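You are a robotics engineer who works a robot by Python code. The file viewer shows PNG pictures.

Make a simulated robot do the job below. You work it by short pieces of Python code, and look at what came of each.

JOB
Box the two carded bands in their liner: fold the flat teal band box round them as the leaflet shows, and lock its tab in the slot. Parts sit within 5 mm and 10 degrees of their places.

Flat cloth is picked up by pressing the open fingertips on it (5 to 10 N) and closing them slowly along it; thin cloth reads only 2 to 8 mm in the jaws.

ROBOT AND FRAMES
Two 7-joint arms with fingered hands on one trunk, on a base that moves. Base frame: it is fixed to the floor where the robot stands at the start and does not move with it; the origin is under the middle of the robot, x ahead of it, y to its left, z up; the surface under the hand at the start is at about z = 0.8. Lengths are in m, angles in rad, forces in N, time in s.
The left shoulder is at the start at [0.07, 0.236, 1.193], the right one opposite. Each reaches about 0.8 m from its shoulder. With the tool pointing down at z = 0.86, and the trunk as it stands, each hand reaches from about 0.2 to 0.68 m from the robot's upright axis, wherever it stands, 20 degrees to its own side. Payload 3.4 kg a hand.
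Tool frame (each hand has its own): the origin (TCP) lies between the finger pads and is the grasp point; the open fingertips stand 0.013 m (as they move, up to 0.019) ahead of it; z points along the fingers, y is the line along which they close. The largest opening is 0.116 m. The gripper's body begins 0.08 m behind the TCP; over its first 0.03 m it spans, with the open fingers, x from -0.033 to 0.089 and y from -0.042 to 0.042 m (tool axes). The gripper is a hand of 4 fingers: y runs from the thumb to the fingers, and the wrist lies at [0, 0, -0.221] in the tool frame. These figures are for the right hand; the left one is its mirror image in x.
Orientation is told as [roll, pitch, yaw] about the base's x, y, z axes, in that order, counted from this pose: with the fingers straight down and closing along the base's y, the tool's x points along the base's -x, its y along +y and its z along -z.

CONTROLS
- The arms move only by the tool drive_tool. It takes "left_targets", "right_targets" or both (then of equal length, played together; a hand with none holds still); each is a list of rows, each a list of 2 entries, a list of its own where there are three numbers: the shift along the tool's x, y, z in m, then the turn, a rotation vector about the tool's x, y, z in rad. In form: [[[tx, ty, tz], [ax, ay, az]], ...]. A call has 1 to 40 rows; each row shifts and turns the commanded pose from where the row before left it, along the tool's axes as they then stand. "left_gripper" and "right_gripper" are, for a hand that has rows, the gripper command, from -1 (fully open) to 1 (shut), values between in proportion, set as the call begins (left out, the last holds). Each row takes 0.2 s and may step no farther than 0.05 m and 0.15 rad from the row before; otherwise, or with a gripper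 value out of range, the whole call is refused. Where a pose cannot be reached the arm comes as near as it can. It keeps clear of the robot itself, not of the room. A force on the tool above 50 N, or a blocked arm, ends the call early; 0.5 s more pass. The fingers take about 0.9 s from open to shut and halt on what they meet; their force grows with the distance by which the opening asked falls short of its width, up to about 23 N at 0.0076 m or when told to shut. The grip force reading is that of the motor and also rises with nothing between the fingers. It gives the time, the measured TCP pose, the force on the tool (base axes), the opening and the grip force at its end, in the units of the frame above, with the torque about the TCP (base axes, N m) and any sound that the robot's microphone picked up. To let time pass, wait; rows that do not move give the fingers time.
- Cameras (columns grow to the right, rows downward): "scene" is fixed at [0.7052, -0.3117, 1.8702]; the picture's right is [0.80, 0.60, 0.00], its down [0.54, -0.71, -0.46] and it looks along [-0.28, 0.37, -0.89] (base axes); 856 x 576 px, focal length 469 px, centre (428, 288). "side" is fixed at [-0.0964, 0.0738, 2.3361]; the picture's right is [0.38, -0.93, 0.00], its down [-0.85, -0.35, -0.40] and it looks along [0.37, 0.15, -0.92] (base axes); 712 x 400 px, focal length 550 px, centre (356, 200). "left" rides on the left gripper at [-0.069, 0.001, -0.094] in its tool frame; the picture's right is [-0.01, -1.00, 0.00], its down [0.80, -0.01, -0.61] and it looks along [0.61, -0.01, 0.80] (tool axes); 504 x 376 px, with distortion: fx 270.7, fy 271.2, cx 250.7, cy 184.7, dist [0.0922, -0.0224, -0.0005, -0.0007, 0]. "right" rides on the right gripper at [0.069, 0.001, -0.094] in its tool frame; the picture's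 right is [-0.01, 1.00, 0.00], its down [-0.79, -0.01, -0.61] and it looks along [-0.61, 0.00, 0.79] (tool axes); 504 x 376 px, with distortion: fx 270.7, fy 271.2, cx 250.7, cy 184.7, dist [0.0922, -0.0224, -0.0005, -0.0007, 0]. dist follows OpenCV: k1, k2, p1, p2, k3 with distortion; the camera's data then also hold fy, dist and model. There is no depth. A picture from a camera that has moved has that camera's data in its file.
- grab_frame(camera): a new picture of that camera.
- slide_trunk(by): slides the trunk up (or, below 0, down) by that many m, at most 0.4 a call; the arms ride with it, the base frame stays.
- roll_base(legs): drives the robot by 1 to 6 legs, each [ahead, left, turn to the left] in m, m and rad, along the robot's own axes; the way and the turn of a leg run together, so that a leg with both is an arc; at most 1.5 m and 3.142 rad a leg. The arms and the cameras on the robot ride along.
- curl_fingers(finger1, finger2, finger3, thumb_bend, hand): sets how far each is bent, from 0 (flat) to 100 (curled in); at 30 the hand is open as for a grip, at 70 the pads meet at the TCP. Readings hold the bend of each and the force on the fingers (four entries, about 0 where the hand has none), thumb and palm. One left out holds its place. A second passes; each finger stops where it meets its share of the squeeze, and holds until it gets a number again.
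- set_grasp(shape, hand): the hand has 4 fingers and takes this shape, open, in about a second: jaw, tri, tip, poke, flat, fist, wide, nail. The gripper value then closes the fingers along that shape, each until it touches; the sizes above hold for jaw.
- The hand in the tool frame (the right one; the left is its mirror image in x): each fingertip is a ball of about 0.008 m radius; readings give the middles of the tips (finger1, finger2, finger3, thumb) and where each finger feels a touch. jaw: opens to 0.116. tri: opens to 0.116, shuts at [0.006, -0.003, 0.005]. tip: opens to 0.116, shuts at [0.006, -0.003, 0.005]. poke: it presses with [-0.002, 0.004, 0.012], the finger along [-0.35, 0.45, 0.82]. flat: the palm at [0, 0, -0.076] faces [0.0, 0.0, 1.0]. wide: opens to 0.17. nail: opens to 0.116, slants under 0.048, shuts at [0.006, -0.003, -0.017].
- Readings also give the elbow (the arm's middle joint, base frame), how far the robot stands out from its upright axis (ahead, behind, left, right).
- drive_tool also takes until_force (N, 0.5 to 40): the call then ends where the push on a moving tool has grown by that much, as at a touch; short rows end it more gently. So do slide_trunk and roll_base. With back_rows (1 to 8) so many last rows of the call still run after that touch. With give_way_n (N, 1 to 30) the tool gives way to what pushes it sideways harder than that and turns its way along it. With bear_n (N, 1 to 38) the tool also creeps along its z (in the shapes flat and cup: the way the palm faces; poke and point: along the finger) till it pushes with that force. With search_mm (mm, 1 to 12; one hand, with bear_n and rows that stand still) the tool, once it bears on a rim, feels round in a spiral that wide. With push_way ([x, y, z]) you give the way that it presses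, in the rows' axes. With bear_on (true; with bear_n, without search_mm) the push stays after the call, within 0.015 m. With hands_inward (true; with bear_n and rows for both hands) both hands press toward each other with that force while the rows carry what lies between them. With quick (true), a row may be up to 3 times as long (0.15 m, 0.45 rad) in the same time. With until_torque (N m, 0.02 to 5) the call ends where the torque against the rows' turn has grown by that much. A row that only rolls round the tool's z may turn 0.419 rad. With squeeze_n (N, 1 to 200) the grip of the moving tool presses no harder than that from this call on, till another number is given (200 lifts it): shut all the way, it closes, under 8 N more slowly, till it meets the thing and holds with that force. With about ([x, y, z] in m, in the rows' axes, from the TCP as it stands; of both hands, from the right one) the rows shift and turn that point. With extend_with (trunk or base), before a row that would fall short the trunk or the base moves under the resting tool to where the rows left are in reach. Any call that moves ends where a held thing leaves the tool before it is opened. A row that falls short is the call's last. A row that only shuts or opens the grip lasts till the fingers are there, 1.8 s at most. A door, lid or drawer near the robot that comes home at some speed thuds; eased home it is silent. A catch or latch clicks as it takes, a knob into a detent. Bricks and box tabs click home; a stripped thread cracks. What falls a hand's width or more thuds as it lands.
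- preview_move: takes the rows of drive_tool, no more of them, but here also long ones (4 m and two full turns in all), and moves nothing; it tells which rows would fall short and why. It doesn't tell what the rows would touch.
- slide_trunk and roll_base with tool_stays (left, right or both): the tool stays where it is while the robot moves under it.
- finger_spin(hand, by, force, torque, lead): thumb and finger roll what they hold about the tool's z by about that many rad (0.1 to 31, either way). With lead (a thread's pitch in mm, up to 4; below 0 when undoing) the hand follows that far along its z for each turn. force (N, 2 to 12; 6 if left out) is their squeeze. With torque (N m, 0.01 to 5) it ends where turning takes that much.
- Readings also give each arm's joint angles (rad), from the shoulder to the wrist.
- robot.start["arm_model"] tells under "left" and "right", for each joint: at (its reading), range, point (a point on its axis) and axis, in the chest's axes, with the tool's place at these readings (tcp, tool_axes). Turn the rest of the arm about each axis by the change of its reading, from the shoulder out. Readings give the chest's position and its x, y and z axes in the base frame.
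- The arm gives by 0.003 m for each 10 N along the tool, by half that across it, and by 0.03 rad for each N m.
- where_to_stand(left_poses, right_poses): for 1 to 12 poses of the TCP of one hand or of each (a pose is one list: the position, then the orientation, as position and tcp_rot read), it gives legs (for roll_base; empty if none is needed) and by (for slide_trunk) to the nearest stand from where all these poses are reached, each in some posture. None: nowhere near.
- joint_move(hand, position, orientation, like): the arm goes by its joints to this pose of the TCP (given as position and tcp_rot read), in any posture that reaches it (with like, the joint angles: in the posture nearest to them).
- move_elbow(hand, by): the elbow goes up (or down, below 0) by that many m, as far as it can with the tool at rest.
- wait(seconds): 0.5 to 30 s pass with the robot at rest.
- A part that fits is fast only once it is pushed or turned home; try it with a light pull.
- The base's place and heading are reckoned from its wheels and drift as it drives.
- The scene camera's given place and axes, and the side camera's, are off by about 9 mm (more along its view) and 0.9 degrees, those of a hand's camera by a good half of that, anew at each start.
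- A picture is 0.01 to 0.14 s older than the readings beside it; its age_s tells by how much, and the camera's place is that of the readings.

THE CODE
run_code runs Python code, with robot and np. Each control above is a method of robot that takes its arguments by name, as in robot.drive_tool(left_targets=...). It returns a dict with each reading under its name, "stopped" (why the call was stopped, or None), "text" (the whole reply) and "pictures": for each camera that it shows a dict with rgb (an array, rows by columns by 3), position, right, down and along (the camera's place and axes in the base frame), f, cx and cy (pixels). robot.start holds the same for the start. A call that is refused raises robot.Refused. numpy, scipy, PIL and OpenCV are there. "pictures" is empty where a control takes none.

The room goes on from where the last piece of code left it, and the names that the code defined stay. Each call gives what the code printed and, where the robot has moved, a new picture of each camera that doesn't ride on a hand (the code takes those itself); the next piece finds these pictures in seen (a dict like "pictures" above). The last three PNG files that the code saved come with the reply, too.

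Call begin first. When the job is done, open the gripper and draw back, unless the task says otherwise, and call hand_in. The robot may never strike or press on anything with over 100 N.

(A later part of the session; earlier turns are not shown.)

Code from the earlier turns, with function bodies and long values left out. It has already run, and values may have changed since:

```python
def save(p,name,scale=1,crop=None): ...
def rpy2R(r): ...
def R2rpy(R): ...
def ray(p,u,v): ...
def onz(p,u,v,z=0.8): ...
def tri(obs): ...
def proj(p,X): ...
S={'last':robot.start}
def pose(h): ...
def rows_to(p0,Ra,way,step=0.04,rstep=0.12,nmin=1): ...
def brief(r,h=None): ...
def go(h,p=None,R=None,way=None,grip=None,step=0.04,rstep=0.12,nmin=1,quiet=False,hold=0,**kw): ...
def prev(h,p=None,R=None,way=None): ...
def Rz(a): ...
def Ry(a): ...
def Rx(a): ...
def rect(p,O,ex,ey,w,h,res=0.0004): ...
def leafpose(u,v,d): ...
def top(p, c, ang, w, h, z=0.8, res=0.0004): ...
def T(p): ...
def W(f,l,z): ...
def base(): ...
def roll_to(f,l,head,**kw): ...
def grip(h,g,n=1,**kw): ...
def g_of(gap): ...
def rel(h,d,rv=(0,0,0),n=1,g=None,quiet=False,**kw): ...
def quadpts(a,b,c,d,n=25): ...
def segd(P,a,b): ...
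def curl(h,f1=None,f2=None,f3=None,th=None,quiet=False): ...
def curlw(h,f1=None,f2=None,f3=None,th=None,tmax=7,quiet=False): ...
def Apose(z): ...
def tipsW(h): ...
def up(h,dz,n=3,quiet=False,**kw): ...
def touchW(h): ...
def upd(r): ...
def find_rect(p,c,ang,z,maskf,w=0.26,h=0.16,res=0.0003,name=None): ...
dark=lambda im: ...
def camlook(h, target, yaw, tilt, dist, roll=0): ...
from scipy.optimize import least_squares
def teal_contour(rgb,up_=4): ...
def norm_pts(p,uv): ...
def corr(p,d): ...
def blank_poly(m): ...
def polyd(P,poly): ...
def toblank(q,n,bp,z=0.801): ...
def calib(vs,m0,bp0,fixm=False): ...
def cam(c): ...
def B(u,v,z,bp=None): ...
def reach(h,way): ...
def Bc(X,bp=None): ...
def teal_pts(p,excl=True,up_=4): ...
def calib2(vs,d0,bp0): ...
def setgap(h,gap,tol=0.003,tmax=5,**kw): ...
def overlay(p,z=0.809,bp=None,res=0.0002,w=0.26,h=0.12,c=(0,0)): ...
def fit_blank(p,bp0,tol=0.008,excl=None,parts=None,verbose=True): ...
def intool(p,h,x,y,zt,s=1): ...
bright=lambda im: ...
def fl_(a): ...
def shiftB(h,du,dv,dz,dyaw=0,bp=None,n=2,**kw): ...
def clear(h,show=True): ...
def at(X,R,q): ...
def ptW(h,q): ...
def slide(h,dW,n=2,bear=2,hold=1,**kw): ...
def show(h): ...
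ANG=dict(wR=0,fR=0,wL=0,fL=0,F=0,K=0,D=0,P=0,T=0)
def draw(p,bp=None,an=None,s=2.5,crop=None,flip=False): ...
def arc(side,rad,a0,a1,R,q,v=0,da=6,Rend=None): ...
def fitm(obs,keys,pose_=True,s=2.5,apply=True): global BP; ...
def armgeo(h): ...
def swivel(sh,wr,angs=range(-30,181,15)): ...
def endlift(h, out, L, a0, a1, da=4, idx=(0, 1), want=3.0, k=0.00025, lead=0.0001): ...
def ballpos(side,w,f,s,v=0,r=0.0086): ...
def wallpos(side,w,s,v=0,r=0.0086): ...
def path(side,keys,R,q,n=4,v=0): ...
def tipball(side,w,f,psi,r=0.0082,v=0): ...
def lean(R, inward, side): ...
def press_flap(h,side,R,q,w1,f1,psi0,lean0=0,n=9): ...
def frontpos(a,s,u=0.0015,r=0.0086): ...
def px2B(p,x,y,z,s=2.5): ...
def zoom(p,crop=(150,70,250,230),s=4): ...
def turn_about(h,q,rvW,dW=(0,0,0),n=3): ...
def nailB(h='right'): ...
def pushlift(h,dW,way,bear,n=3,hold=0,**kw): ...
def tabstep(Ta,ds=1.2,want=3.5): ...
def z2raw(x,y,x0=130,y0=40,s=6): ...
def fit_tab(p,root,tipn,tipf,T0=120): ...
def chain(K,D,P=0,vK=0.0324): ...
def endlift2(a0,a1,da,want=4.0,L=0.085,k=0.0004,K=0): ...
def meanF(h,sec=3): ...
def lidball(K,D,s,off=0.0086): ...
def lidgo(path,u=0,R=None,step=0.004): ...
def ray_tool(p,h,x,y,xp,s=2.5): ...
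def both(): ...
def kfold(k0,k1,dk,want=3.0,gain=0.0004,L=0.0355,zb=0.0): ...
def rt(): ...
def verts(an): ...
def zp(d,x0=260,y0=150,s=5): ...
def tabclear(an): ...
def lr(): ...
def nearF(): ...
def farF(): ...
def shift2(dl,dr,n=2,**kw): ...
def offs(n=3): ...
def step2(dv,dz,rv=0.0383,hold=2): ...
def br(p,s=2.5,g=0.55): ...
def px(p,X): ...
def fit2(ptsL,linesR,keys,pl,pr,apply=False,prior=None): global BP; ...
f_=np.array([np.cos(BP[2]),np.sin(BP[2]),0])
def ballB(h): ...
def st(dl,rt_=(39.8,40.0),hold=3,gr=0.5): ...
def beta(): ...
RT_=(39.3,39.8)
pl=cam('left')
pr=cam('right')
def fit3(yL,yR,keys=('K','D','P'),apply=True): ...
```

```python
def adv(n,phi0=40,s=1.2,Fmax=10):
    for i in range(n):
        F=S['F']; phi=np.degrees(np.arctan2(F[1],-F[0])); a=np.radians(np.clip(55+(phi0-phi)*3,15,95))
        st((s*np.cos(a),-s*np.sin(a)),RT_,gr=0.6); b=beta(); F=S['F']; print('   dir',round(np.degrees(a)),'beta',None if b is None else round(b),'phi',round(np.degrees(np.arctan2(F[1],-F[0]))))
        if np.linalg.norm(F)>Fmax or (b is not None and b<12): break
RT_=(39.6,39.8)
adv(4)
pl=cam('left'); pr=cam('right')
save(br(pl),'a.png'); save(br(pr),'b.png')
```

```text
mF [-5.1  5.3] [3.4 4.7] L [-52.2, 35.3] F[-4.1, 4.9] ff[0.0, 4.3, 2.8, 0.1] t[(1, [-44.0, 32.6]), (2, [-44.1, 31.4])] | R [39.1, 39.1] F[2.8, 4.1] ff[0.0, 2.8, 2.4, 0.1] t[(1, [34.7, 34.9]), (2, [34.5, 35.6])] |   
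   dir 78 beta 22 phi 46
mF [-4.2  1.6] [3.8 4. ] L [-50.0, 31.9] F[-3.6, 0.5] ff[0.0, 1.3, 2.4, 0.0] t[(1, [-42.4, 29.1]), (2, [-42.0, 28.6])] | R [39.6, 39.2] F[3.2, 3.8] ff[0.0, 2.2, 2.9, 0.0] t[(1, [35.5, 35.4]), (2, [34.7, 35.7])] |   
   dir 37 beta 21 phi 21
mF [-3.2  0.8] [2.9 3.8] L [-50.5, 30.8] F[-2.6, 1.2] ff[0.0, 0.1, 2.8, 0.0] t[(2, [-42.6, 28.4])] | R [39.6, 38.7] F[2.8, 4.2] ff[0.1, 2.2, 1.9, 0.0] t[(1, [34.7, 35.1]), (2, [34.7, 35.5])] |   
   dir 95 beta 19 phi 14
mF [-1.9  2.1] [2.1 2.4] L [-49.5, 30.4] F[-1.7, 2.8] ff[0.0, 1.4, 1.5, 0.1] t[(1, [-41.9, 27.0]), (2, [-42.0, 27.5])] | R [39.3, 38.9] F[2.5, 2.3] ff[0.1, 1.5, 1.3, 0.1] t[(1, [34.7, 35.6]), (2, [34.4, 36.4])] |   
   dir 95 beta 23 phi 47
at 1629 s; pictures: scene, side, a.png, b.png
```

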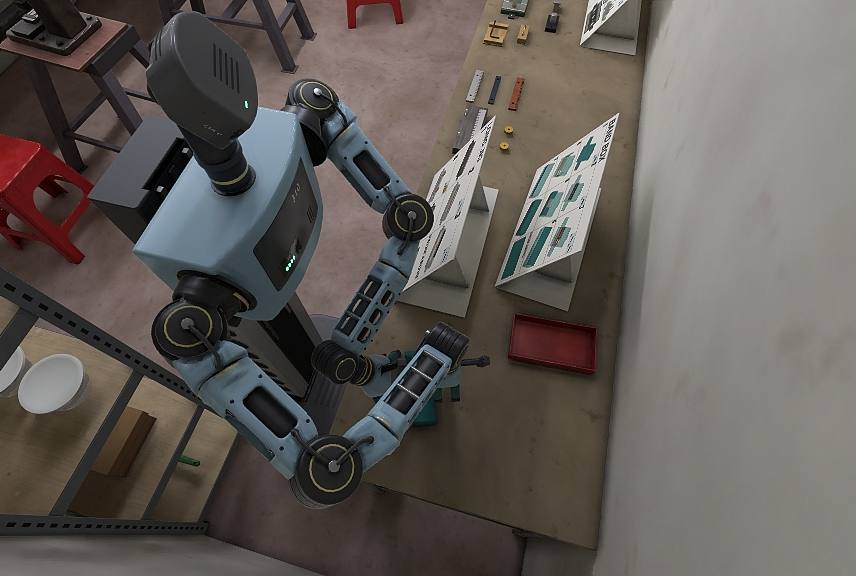

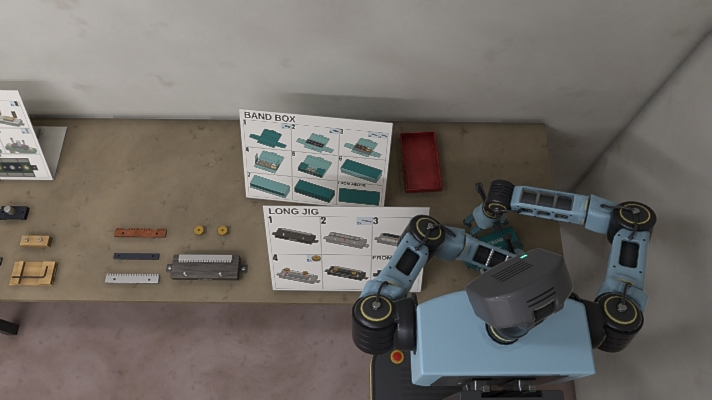

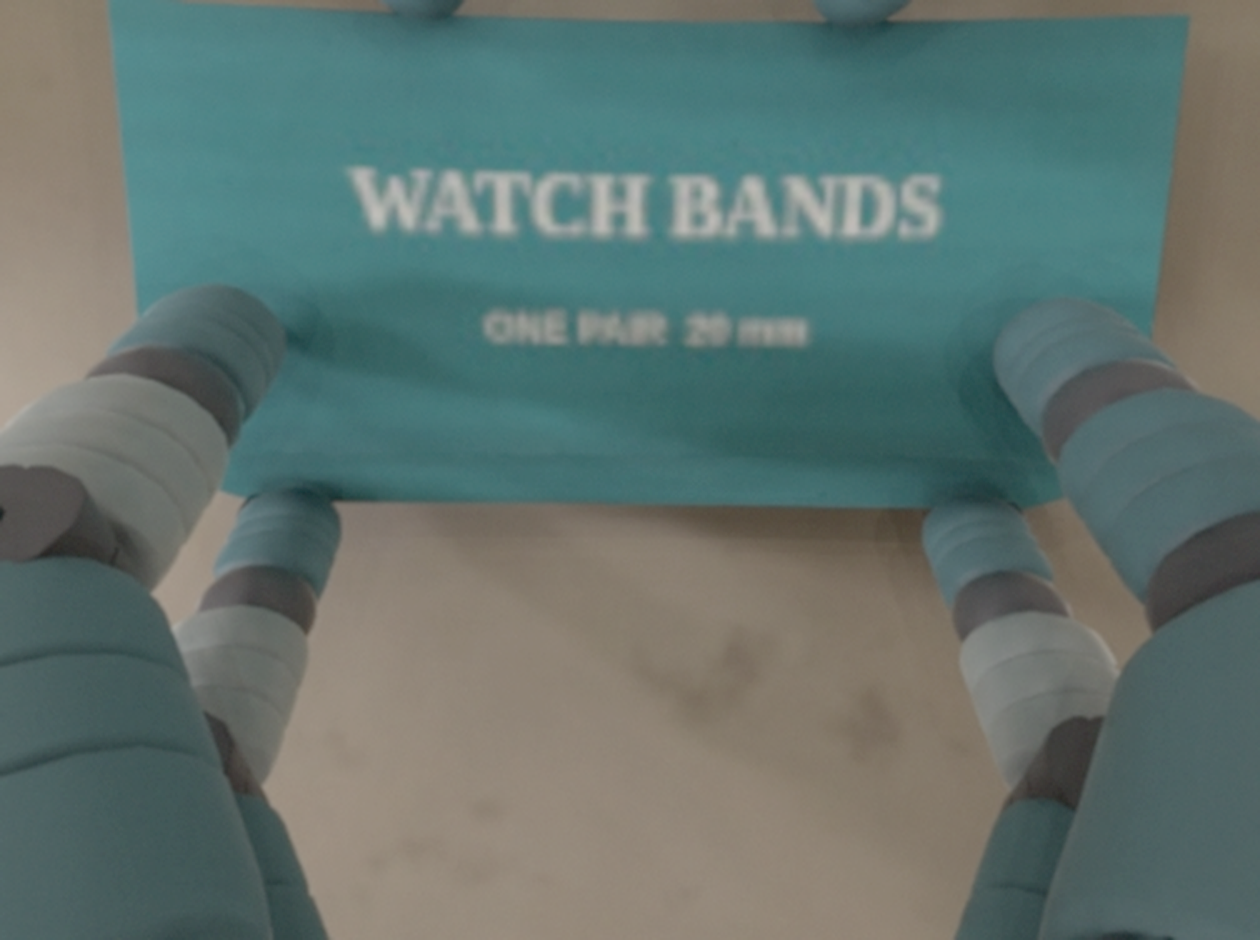

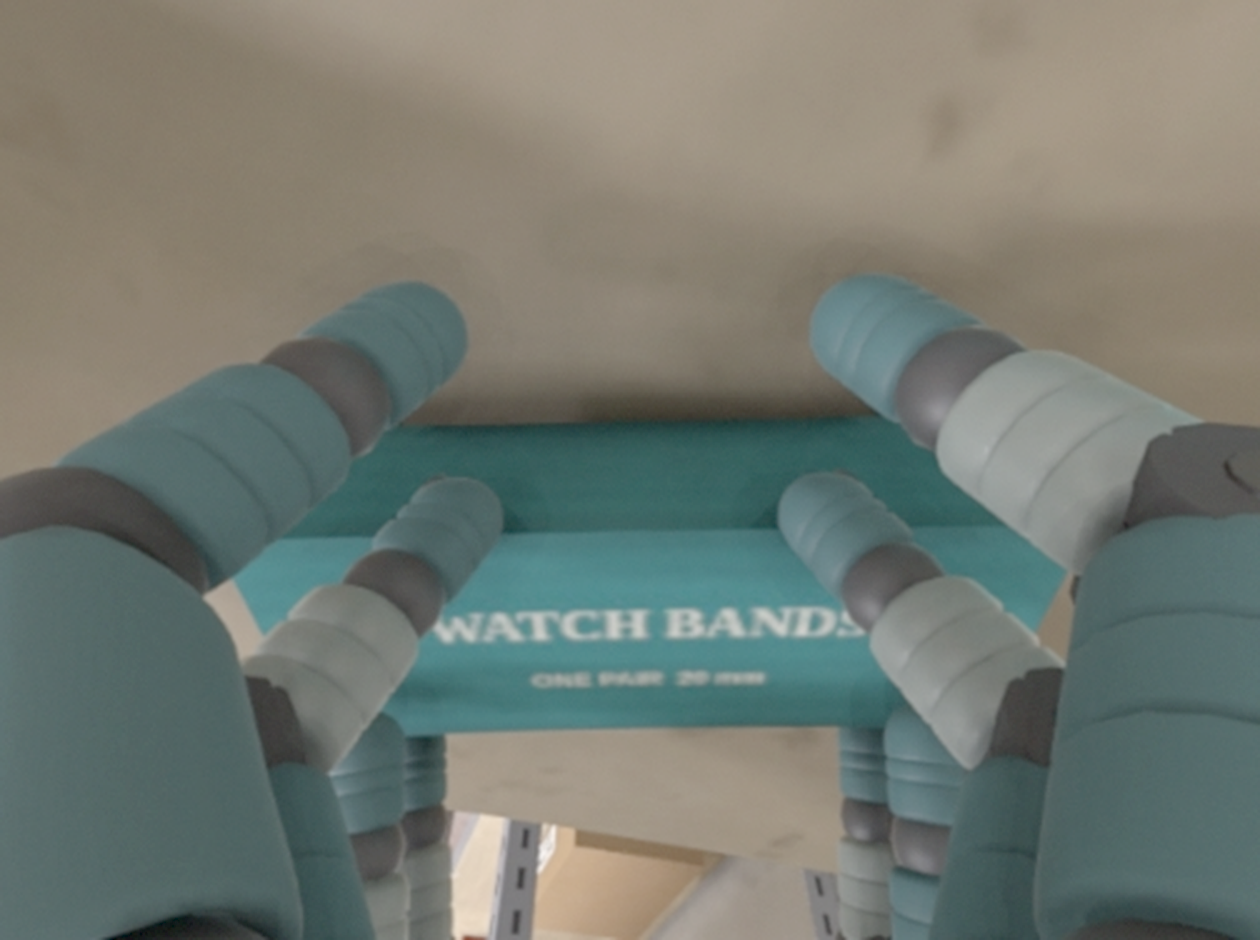

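```python
fit3({'K':21,'D':457,'P':505},{'K':531,'D':728})
save(draw(pl),'a.png'); save(draw(pr),'b.png')
print(Bc(tipsW('left'))*1000)
```

```text
{'K': np.float64(91.0), 'D': np.float64(90.0), 'P': np.float64(50.8)} [-0.4 -0.5 -0.   1.5  0.1] theta 51.8 {'K': [31.8, 35.9], 'D': [-35.7, 34.7], 'P': [-46.4, 21.1], 'T': [-37.0, 17.7], 'F': [-44.0, 33.2]}
[[ 61.7473 -16.2914 850.3454]
 [ 62.4377 -49.3881 830.2867]
 [-57.762  -49.6149 830.5246]
 [-59.7514 -17.9933 850.5028]]
at 1629 s; pictures: a.png, b.png
```

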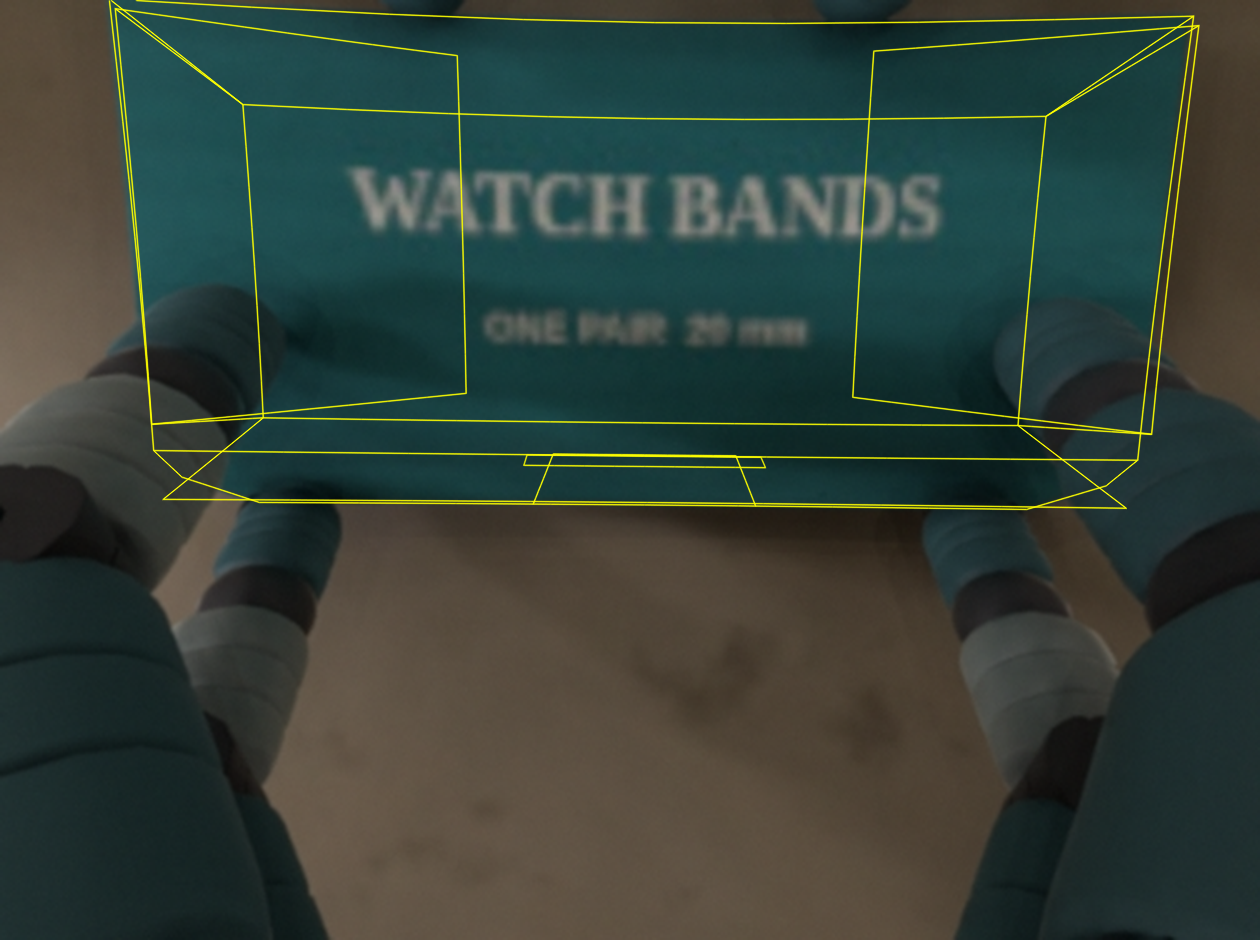

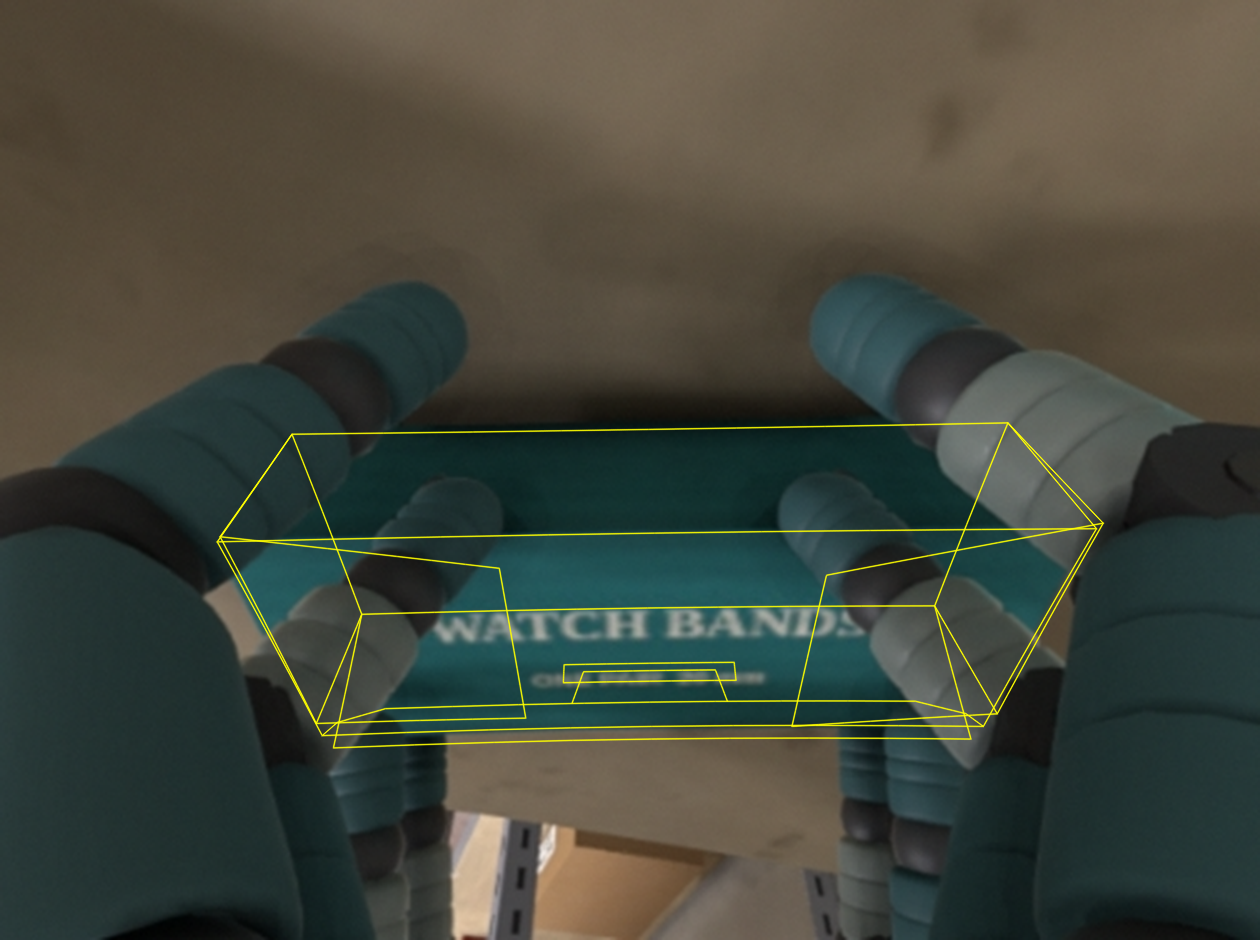

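```python
RT_=(39.6,39.3)
for i in range(5):
    V=S['F'][1]; dz=-np.clip(0.9+(1.8-V)*0.4,0.2,1.4)
    r=st((0.65,dz),RT_,gr=0.5)
    if np.linalg.norm(S['F'])>9: break
pl=cam('left'); pr=cam('right')
save(br(pl),'a.png'); save(br(pr),'b.png')
print(r['text'])
```

```text
mF [-1.7  2.2] [1.8 2.2] L [-50.9, 28.6] F[-1.8, 2.9] ff[0.0, 1.2, 1.4, 0.0] t[(1, [-43.4, 26.6]), (2, [-43.9, 26.2])] | R [39.3, 38.9] F[1.9, 2.3] ff[0.0, 1.5, 1.3, 0.0] t[(1, [35.1, 35.5]), (2, [34.4, 36.1])] |   
mF [-1.9  2.2] [1.1 1.2] L [-49.9, 28.6] F[-1.1, 3.0] ff[0.0, 1.9, 0.9, 0.1] t[(1, [-41.4, 25.5]), (2, [-42.0, 25.7])] | R [40.0, 39.6] F[1.0, 1.9] ff[0.1, 0.8, 0.8, 0.0] t[(1, [33.8, 36.4]), (2, [33.9, 35.8])] |   
mF [-2.2  2.9] [1.1 1.5] L [-47.0, 27.5] F[-2.7, 2.5] ff[0.1, 1.5, 1.7, 0.1] t[(1, [-39.1, 24.5]), (2, [-39.5, 24.4])] | R [39.7, 38.8] F[1.3, 1.9] ff[0.0, 0.8, 0.7, 0.0] t[(1, [34.0, 34.8]), (2, [34.2, 35.4])] |   
mF [-2.4  1.5] [1.8 1.4] L [-47.3, 25.9] F[-2.5, 0.9] ff[0.0, 1.6, 0.7, 0.1] t[(1, [-40.8, 22.7]), (2, [-39.0, 23.3])] | R [39.9, 38.7] F[1.8, 1.2] ff[0.0, 1.4, 0.5, 0.1] t[(1, [34.7, 35.8]), (2, [33.2, 35.7])] |   
mF [-2.1  1.3] [1.6 1.6] L [-46.8, 24.5] F[-2.0, 1.0] ff[0.1, 0.7, 1.4, 0.1] t[(1, [-40.4, 22.0]), (2, [-39.3, 21.9])] | R [40.0, 38.6] F[1.5, 1.2] ff[0.0, 1.1, 0.9, 0.2] t[(1, [35.4, 35.6]), (2, [34.0, 34.8])] |   
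t: 1635.8
left_position: [0.4925, -0.1252, 0.8386]
left_tcp_rot: [-0.001, -0.549, 0.725]
left_contact_force: [-1.9, -0.8, 1.0]
left_mean force: [-1.69, -1.32, 1.3]
left_torque: [-0.03, 0.01, -0.03]
left_finger_gap: 0.1046
left_finger_force: 0.1
left_shape: jaw
left_bend: [34.0, 34.0, 34.0, 34.0]
left_finger forces: [0.1, 0.7, 1.4, 0.0, 0.1, 0.0]
left_fingertips: [[-0.0194, 0.0602, 0.0048], [0.0184, 0.0604, 0.0056], [0.0192, -0.0604, 0.0045], [-0.018, -0.0613, 0.004]]
left_touch: [-, [0.0144, 0.0676, 0.0106], [0.0139, -0.0676, 0.0111], -]
left_joint angles: [1.108, -0.335, -1.936, 1.398, -2.416, 1.658, 0.677]
left_elbow: [0.3537, 0.0855, 1.1155]
right_position: [0.5597, -0.0619, 0.8438]
right_tcp_rot: [0.006, -0.001, -2.42]
right_contact_force: [0.8, 1.3, 1.2]
right_mean force: [1.14, 1.08, 1.64]
right_torque: [-0.05, 0.04, -0.02]
right_finger_gap: 0.0508
right_finger_force: 0.1
right_shape: jaw
right_bend: [53.0, 53.0, 53.0, 52.0]
right_finger forces: [0.0, 1.1, 0.9, 0.1, 0.2, 0.1]
right_fingertips: [[0.0193, 0.0328, 0.0036], [-0.0193, 0.0329, 0.0054], [-0.0184, -0.0332, 0.0051], [0.0186, -0.0333, 0.0044]]
right_touch: [-, [-0.0234, 0.0331, 0.0084], [-0.0248, -0.0331, 0.0088], -]
right_joint angles: [1.262, 0.567, -1.737, 1.744, -1.901, 1.3, -0.667]
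right_elbow: [0.5447, -0.3516, 1.1576]
left joints allow a turn about the tool's z of: [0.698, -1.571]
right joints allow a turn about the tool's z of: [4.014, -2.269]
trunk travel left (down, up): [-0.743, 0.197]
robot x, y, heading: [0.1295, -0.1307, 0.382]
stands out: [0.518, 0.263, 0.302, 0.426]
chest position: [0.1332, -0.1334, 1.2367]
chest axes: [[0.9284, 0.3716, -0.0022], [-0.3716, 0.9284, 0.001], [0.0025, -0.0001, 1.0]]
at 1636 s; pictures: scene, side, a.png, b.png
```

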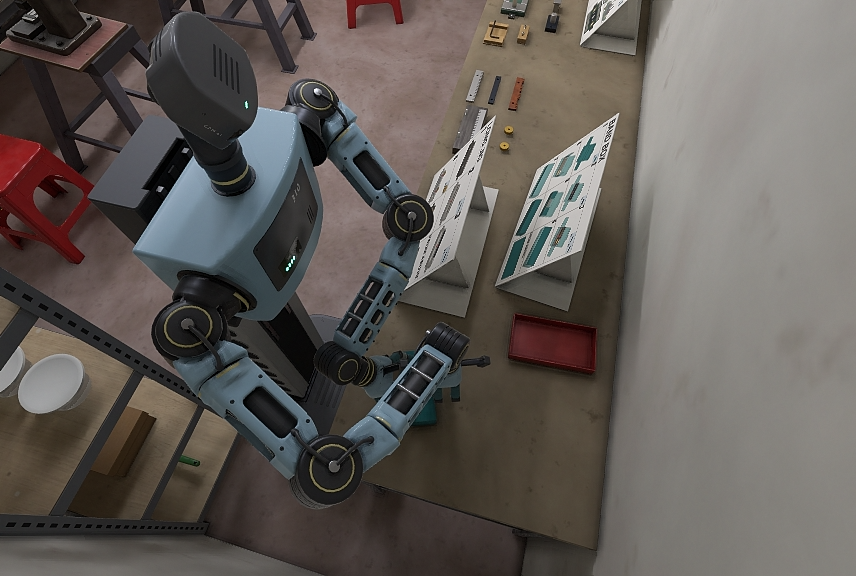

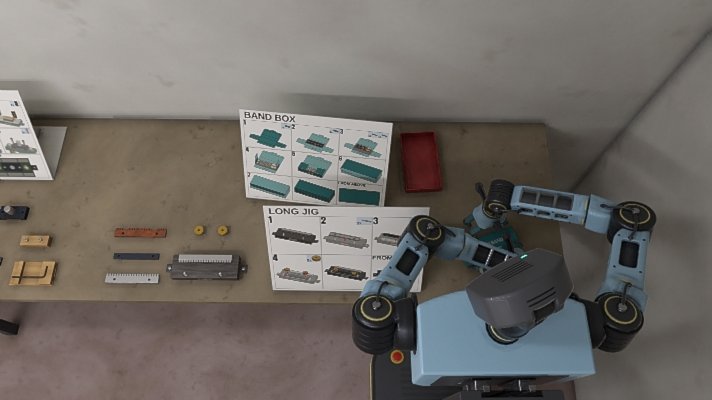

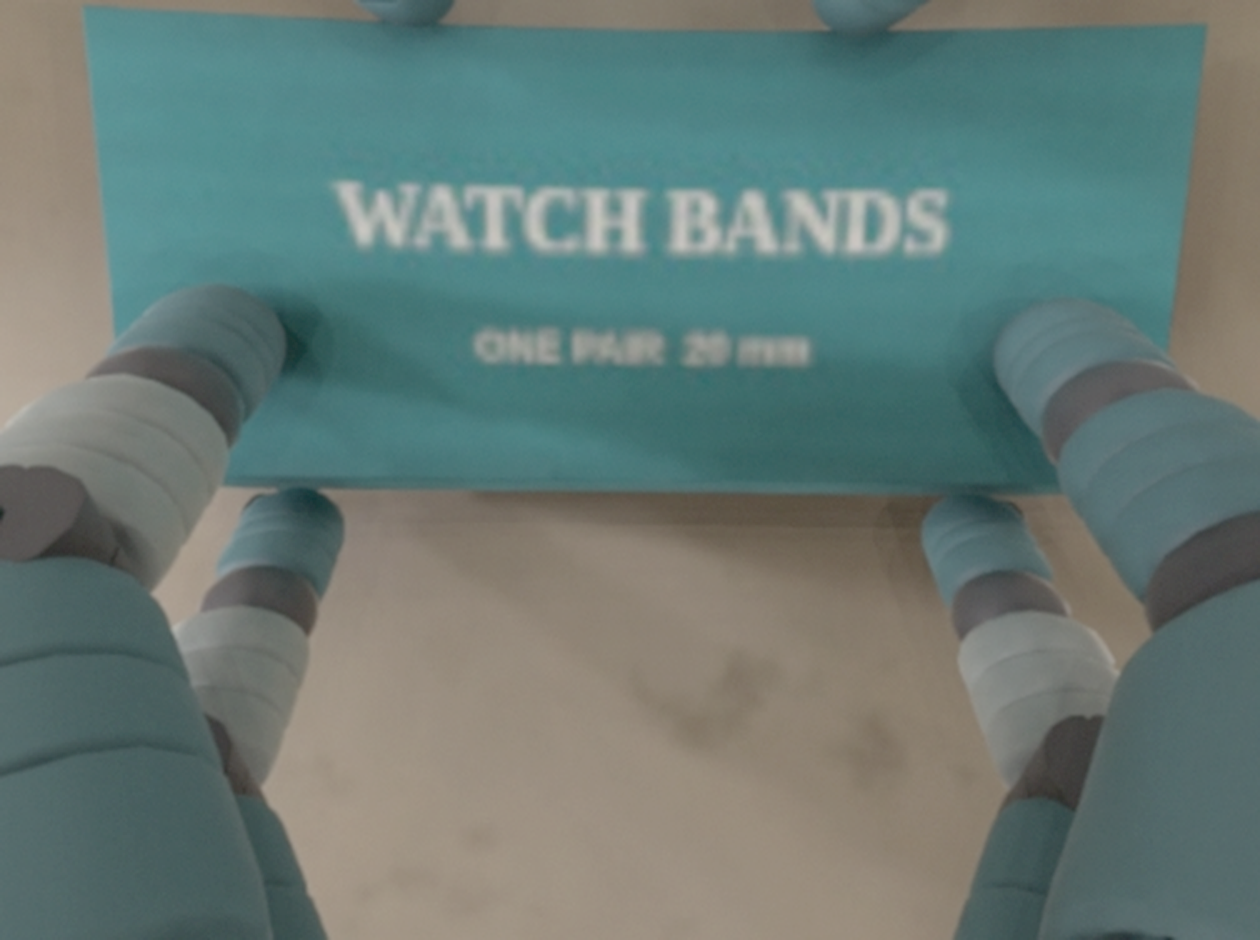

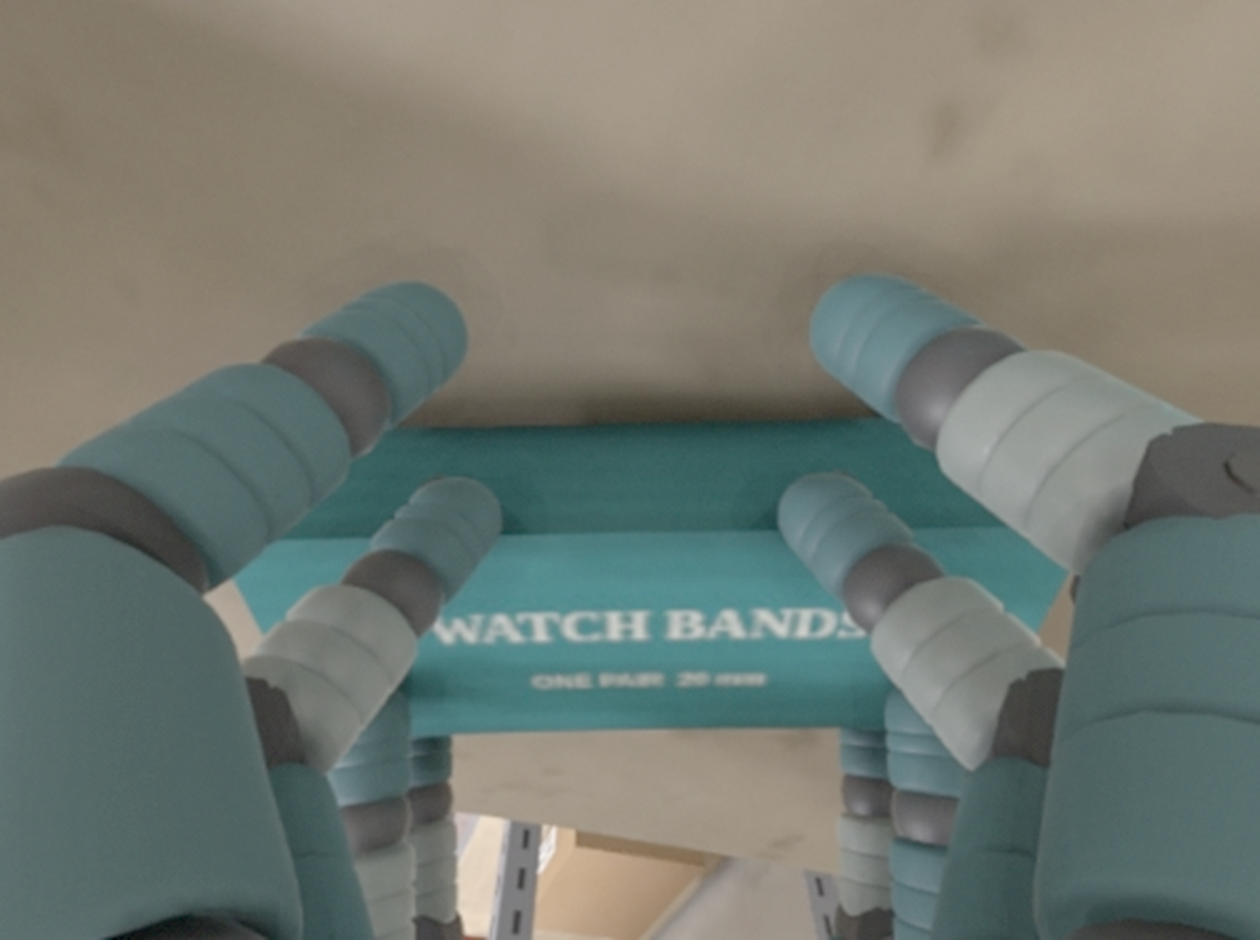

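```python
known=set(S['last'].keys())
RT_=(39.8,39.0)
for i in range(7):
    V=S['F'][1]; dz=-np.clip(0.3+(2.0-V)*0.3,-0.2,0.7)
    r=st((0.8,dz),RT_,gr=0.5)
    nk=set(r.keys())-known
    if nk: print('NEW',{k:r[k] for k in nk})
    if abs(S['F'][0])>8: break
pl=cam('left'); pr=cam('right')
save(br(pl),'a.png'); save(br(pr),'b.png')
```

```text
mF [-2.   0.7] [1.6 0.3] L [-46.9, 26.0] F[-1.7, 0.8] ff[0.0, 0.5, 1.6, 0.1] t[(1, [-38.6, 23.0]), (2, [-38.6, 22.5])] | R [39.4, 38.3] F[1.3, 0.1] ff[0.1, 0.7, 0.8, 0.1] t[(1, [34.5, 35.2]), (2, [34.0, 34.9])] |   
mF [-2.7  2.5] [1.6 0.8] L [-45.2, 24.8] F[-2.4, 2.9] ff[1.2, 0.7, 1.9, 0.2] t[(0, [-14.5, 37.3]), (1, [-37.1, 22.2]), (2, [-37.9, 22.3])] | R [39.2, 40.6] F[1.9, 1.5] ff[0.0, 1.1, 0.7, 0.0] t[(1, [33.4, 36.1]), (2, [34.1, 37.4])] |   ['heard: click']
mF [-2.5  1.7] [1.6 2.6] L [-43.7, 24.8] F[-2.7, 2.4] ff[1.1, 0.2, 2.3, 0.0] t[(0, [-12.2, 36.8]), (2, [-35.6, 22.5])] | R [39.2, 41.3] F[2.4, 2.8] ff[0.0, 1.0, 1.7, 0.1] t[(1, [34.6, 36.3]), (2, [34.3, 36.0])] |   
mF [-3.7  3.4] [3.1 4. ] L [-42.9, 24.6] F[-4.0, 4.1] ff[2.4, 1.1, 2.5, 0.9] t[(0, [-11.8, 36.9]), (1, [-35.5, 22.1]), (2, [-35.3, 21.8]), (3, [-11.1, 36.8])] | R [39.8, 39.8] F[2.5, 3.3] ff[0.1, 2.5, 1.8, 0.1] t[(1, [35.2, 36.2]), (2, [34.6, 36.4])] |   
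mF [-4.   3.5] [2.9 3.6] L [-43.2, 24.3] F[-4.0, 3.7] ff[1.4, 0.7, 3.3, 1.3] t[(0, [-11.8, 36.4]), (1, [-34.9, 21.6]), (2, [-35.8, 22.0]), (3, [-11.3, 36.8])] | R [39.9, 39.7] F[2.8, 3.5] ff[0.0, 2.1, 2.3, 0.0] t[(1, [34.6, 37.1]), (2, [34.9, 36.5])] |   
mF [-5.2  1.2] [4.  5.1] L [-43.7, 25.2] F[-5.0, 2.0] ff[0.4, 3.4, 1.8, 0.0] t[(0, [-11.9, 36.5]), (1, [-36.2, 22.6]), (2, [-35.7, 22.0])] | R [40.2, 38.2] F[4.9, 4.7] ff[0.0, 3.3, 2.9, 0.1] t[(1, [36.5, 34.4]), (2, [34.9, 35.2])] |   
mF [-5.5  2.3] [4.5 5. ] L [-43.4, 25.6] F[-5.9, 3.1] ff[1.8, 2.1, 2.9, 0.0] t[(0, [-11.6, 37.2]), (1, [-35.7, 23.4]), (2, [-35.9, 22.0])] | R [40.6, 38.0] F[4.8, 4.6] ff[0.0, 3.5, 3.3, 0.0] t[(1, [35.0, 34.2]), (2, [35.7, 34.1])] |
at 1647 s; pictures: scene, side, a.png, b.png
```

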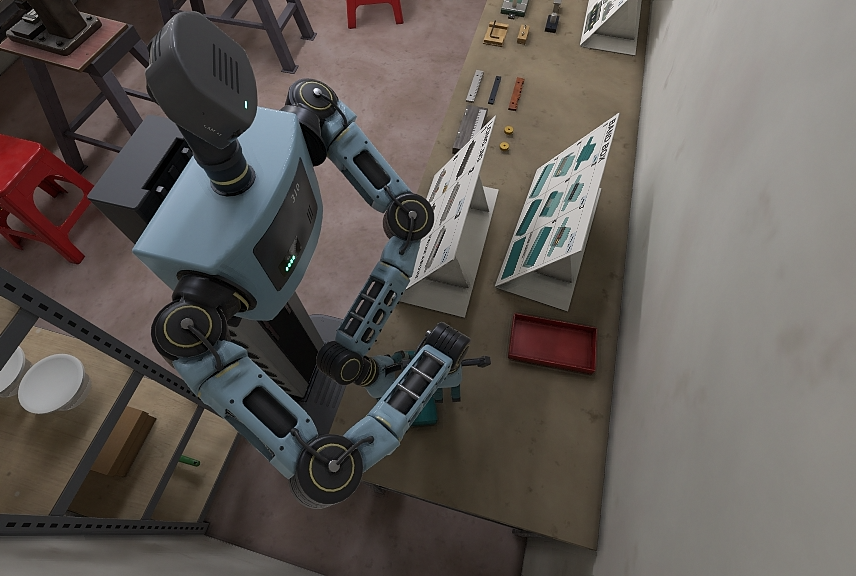

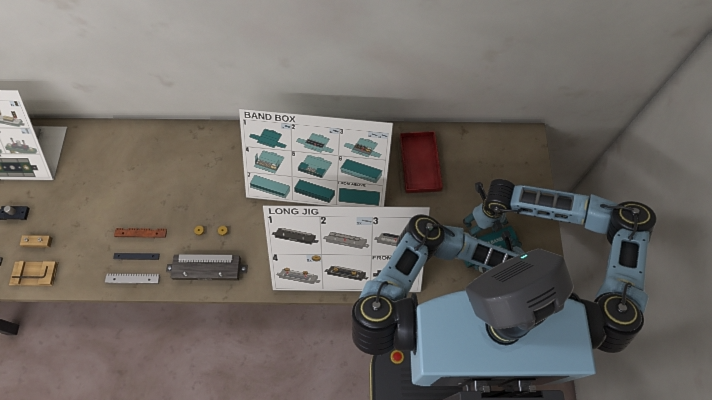

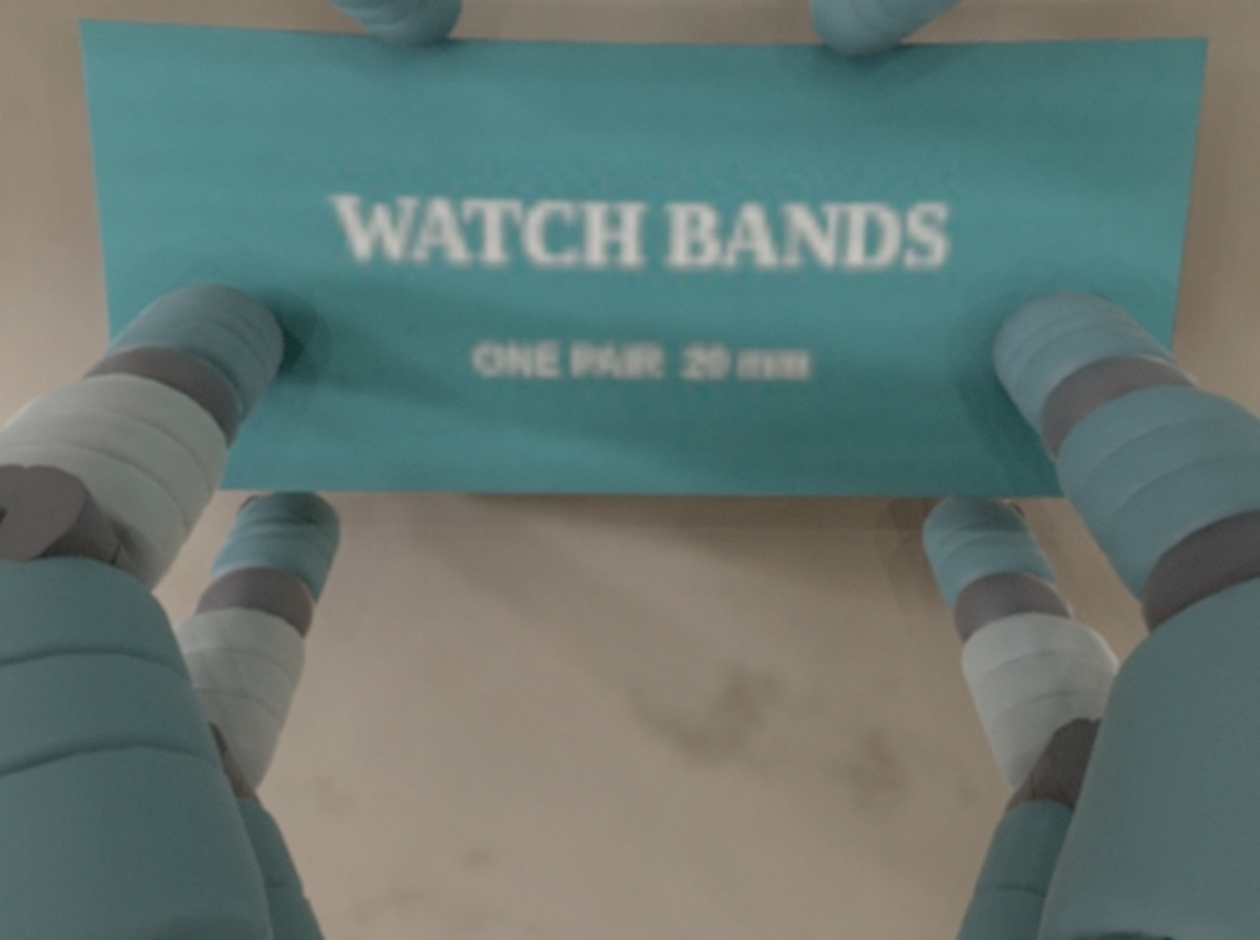

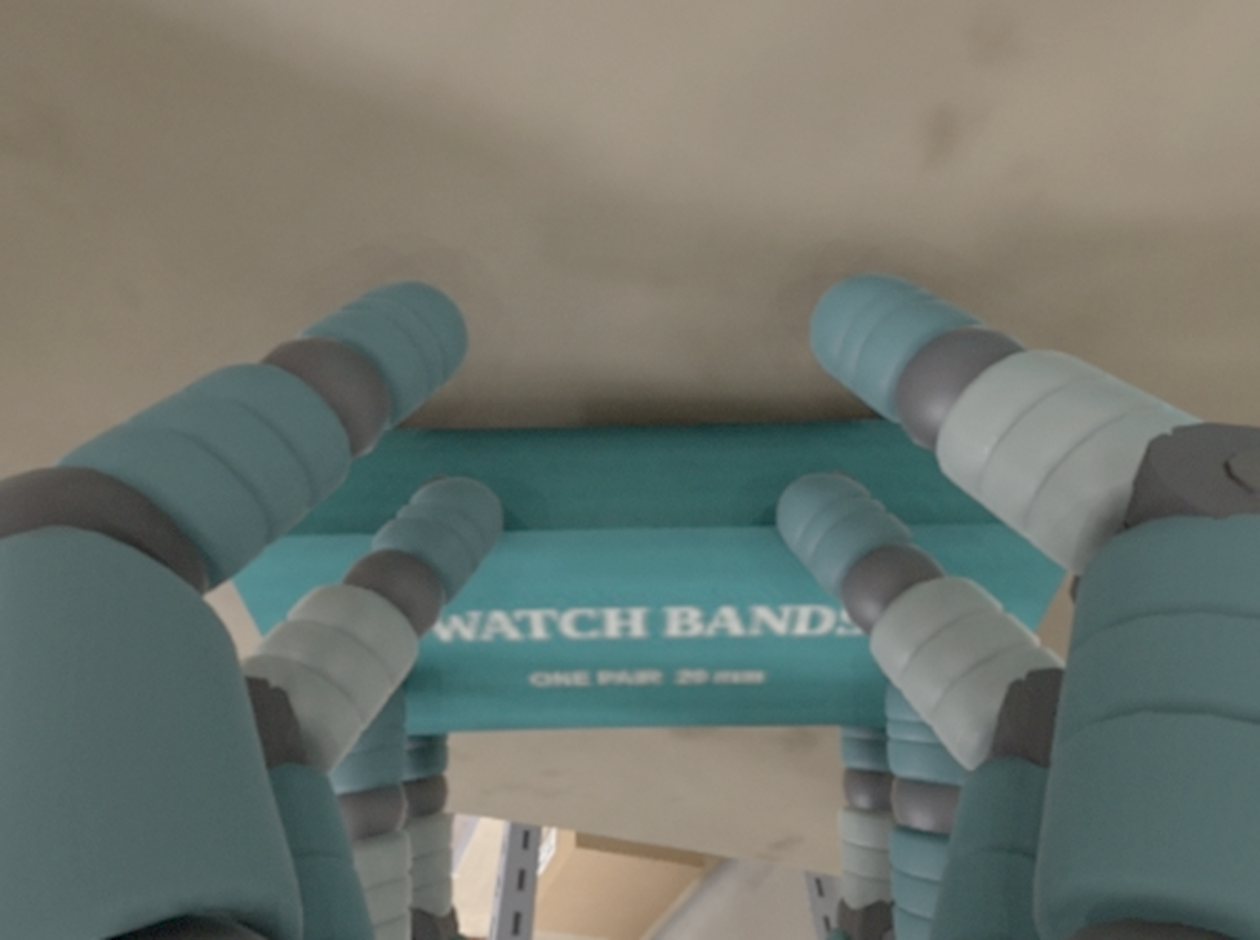

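```python
for i in range(4):
    shift2((-1.0,0.7),(0.5,0.4)); lr()
for i in range(3):
    shift2((-2.5,1.5),(0.3,0.2)); lr()
pl=cam('left'); pr=cam('right')
save(br(pl),'a.png'); save(br(pr),'b.png')
```

```text
L [-42.8, 24.4] F[-2.7, 0.6] ff[0.7, 1.3, 1.7, 0.0] t[(0, [-12.7, 37.8]), (1, [-35.8, 22.4]), (2, [-35.9, 22.3])] | R [40.9, 37.9] F[2.7, 4.0] ff[0.0, 2.4, 2.3, 0.0] t[(1, [34.5, 33.9]), (2, [35.6, 35.0])] |   
L [-43.4, 25.8] F[-2.3, -0.1] ff[0.0, 0.4, 1.0, 0.1] t[(1, [-35.1, 25.9]), (2, [-34.5, 23.9])] | R [41.0, 38.3] F[2.7, 3.1] ff[0.0, 1.9, 1.3, 0.0] t[(1, [35.5, 35.0]), (2, [35.2, 34.4])] |   
L [-42.4, 25.5] F[-2.3, -0.1] ff[0.0, 0.1, 1.2, 0.0] t[(2, [-33.7, 23.1])] | R [40.9, 38.0] F[1.6, 1.8] ff[0.1, 1.1, 1.0, 0.0] t[(1, [34.8, 34.7]), (2, [34.0, 35.5])] |   
L [-43.9, 26.9] F[-0.4, 0.2] ff[0.0, 0.0, 0.2, 0.0] tNone | R [42.2, 38.1] F[-0.2, -0.6] ff[0.1, 0.1, 0.0, 0.0] tNone |   
L [-46.3, 26.7] F[-0.2, 0.1] ff[0.0, 0.0, 0.1, 0.1] tNone | R [42.3, 39.1] F[-0.5, 0.4] ff[0.0, 0.0, 0.1, 0.0] tNone |   
L [-48.0, 29.1] F[-0.5, -0.6] ff[0.0, 0.0, 0.0, 0.0] tNone | R [42.4, 39.8] F[0.1, 0.3] ff[0.0, 0.1, 0.0, 0.0] tNone |   
L [-51.7, 31.1] F[0.4, -0.6] ff[0.0, 0.0, 0.0, 0.0] tNone | R [42.4, 39.8] F[-0.7, -0.8] ff[0.0, 0.0, 0.0, 0.0] tNone |
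at 1652 s; pictures: scene, side, a.png, b.png
```

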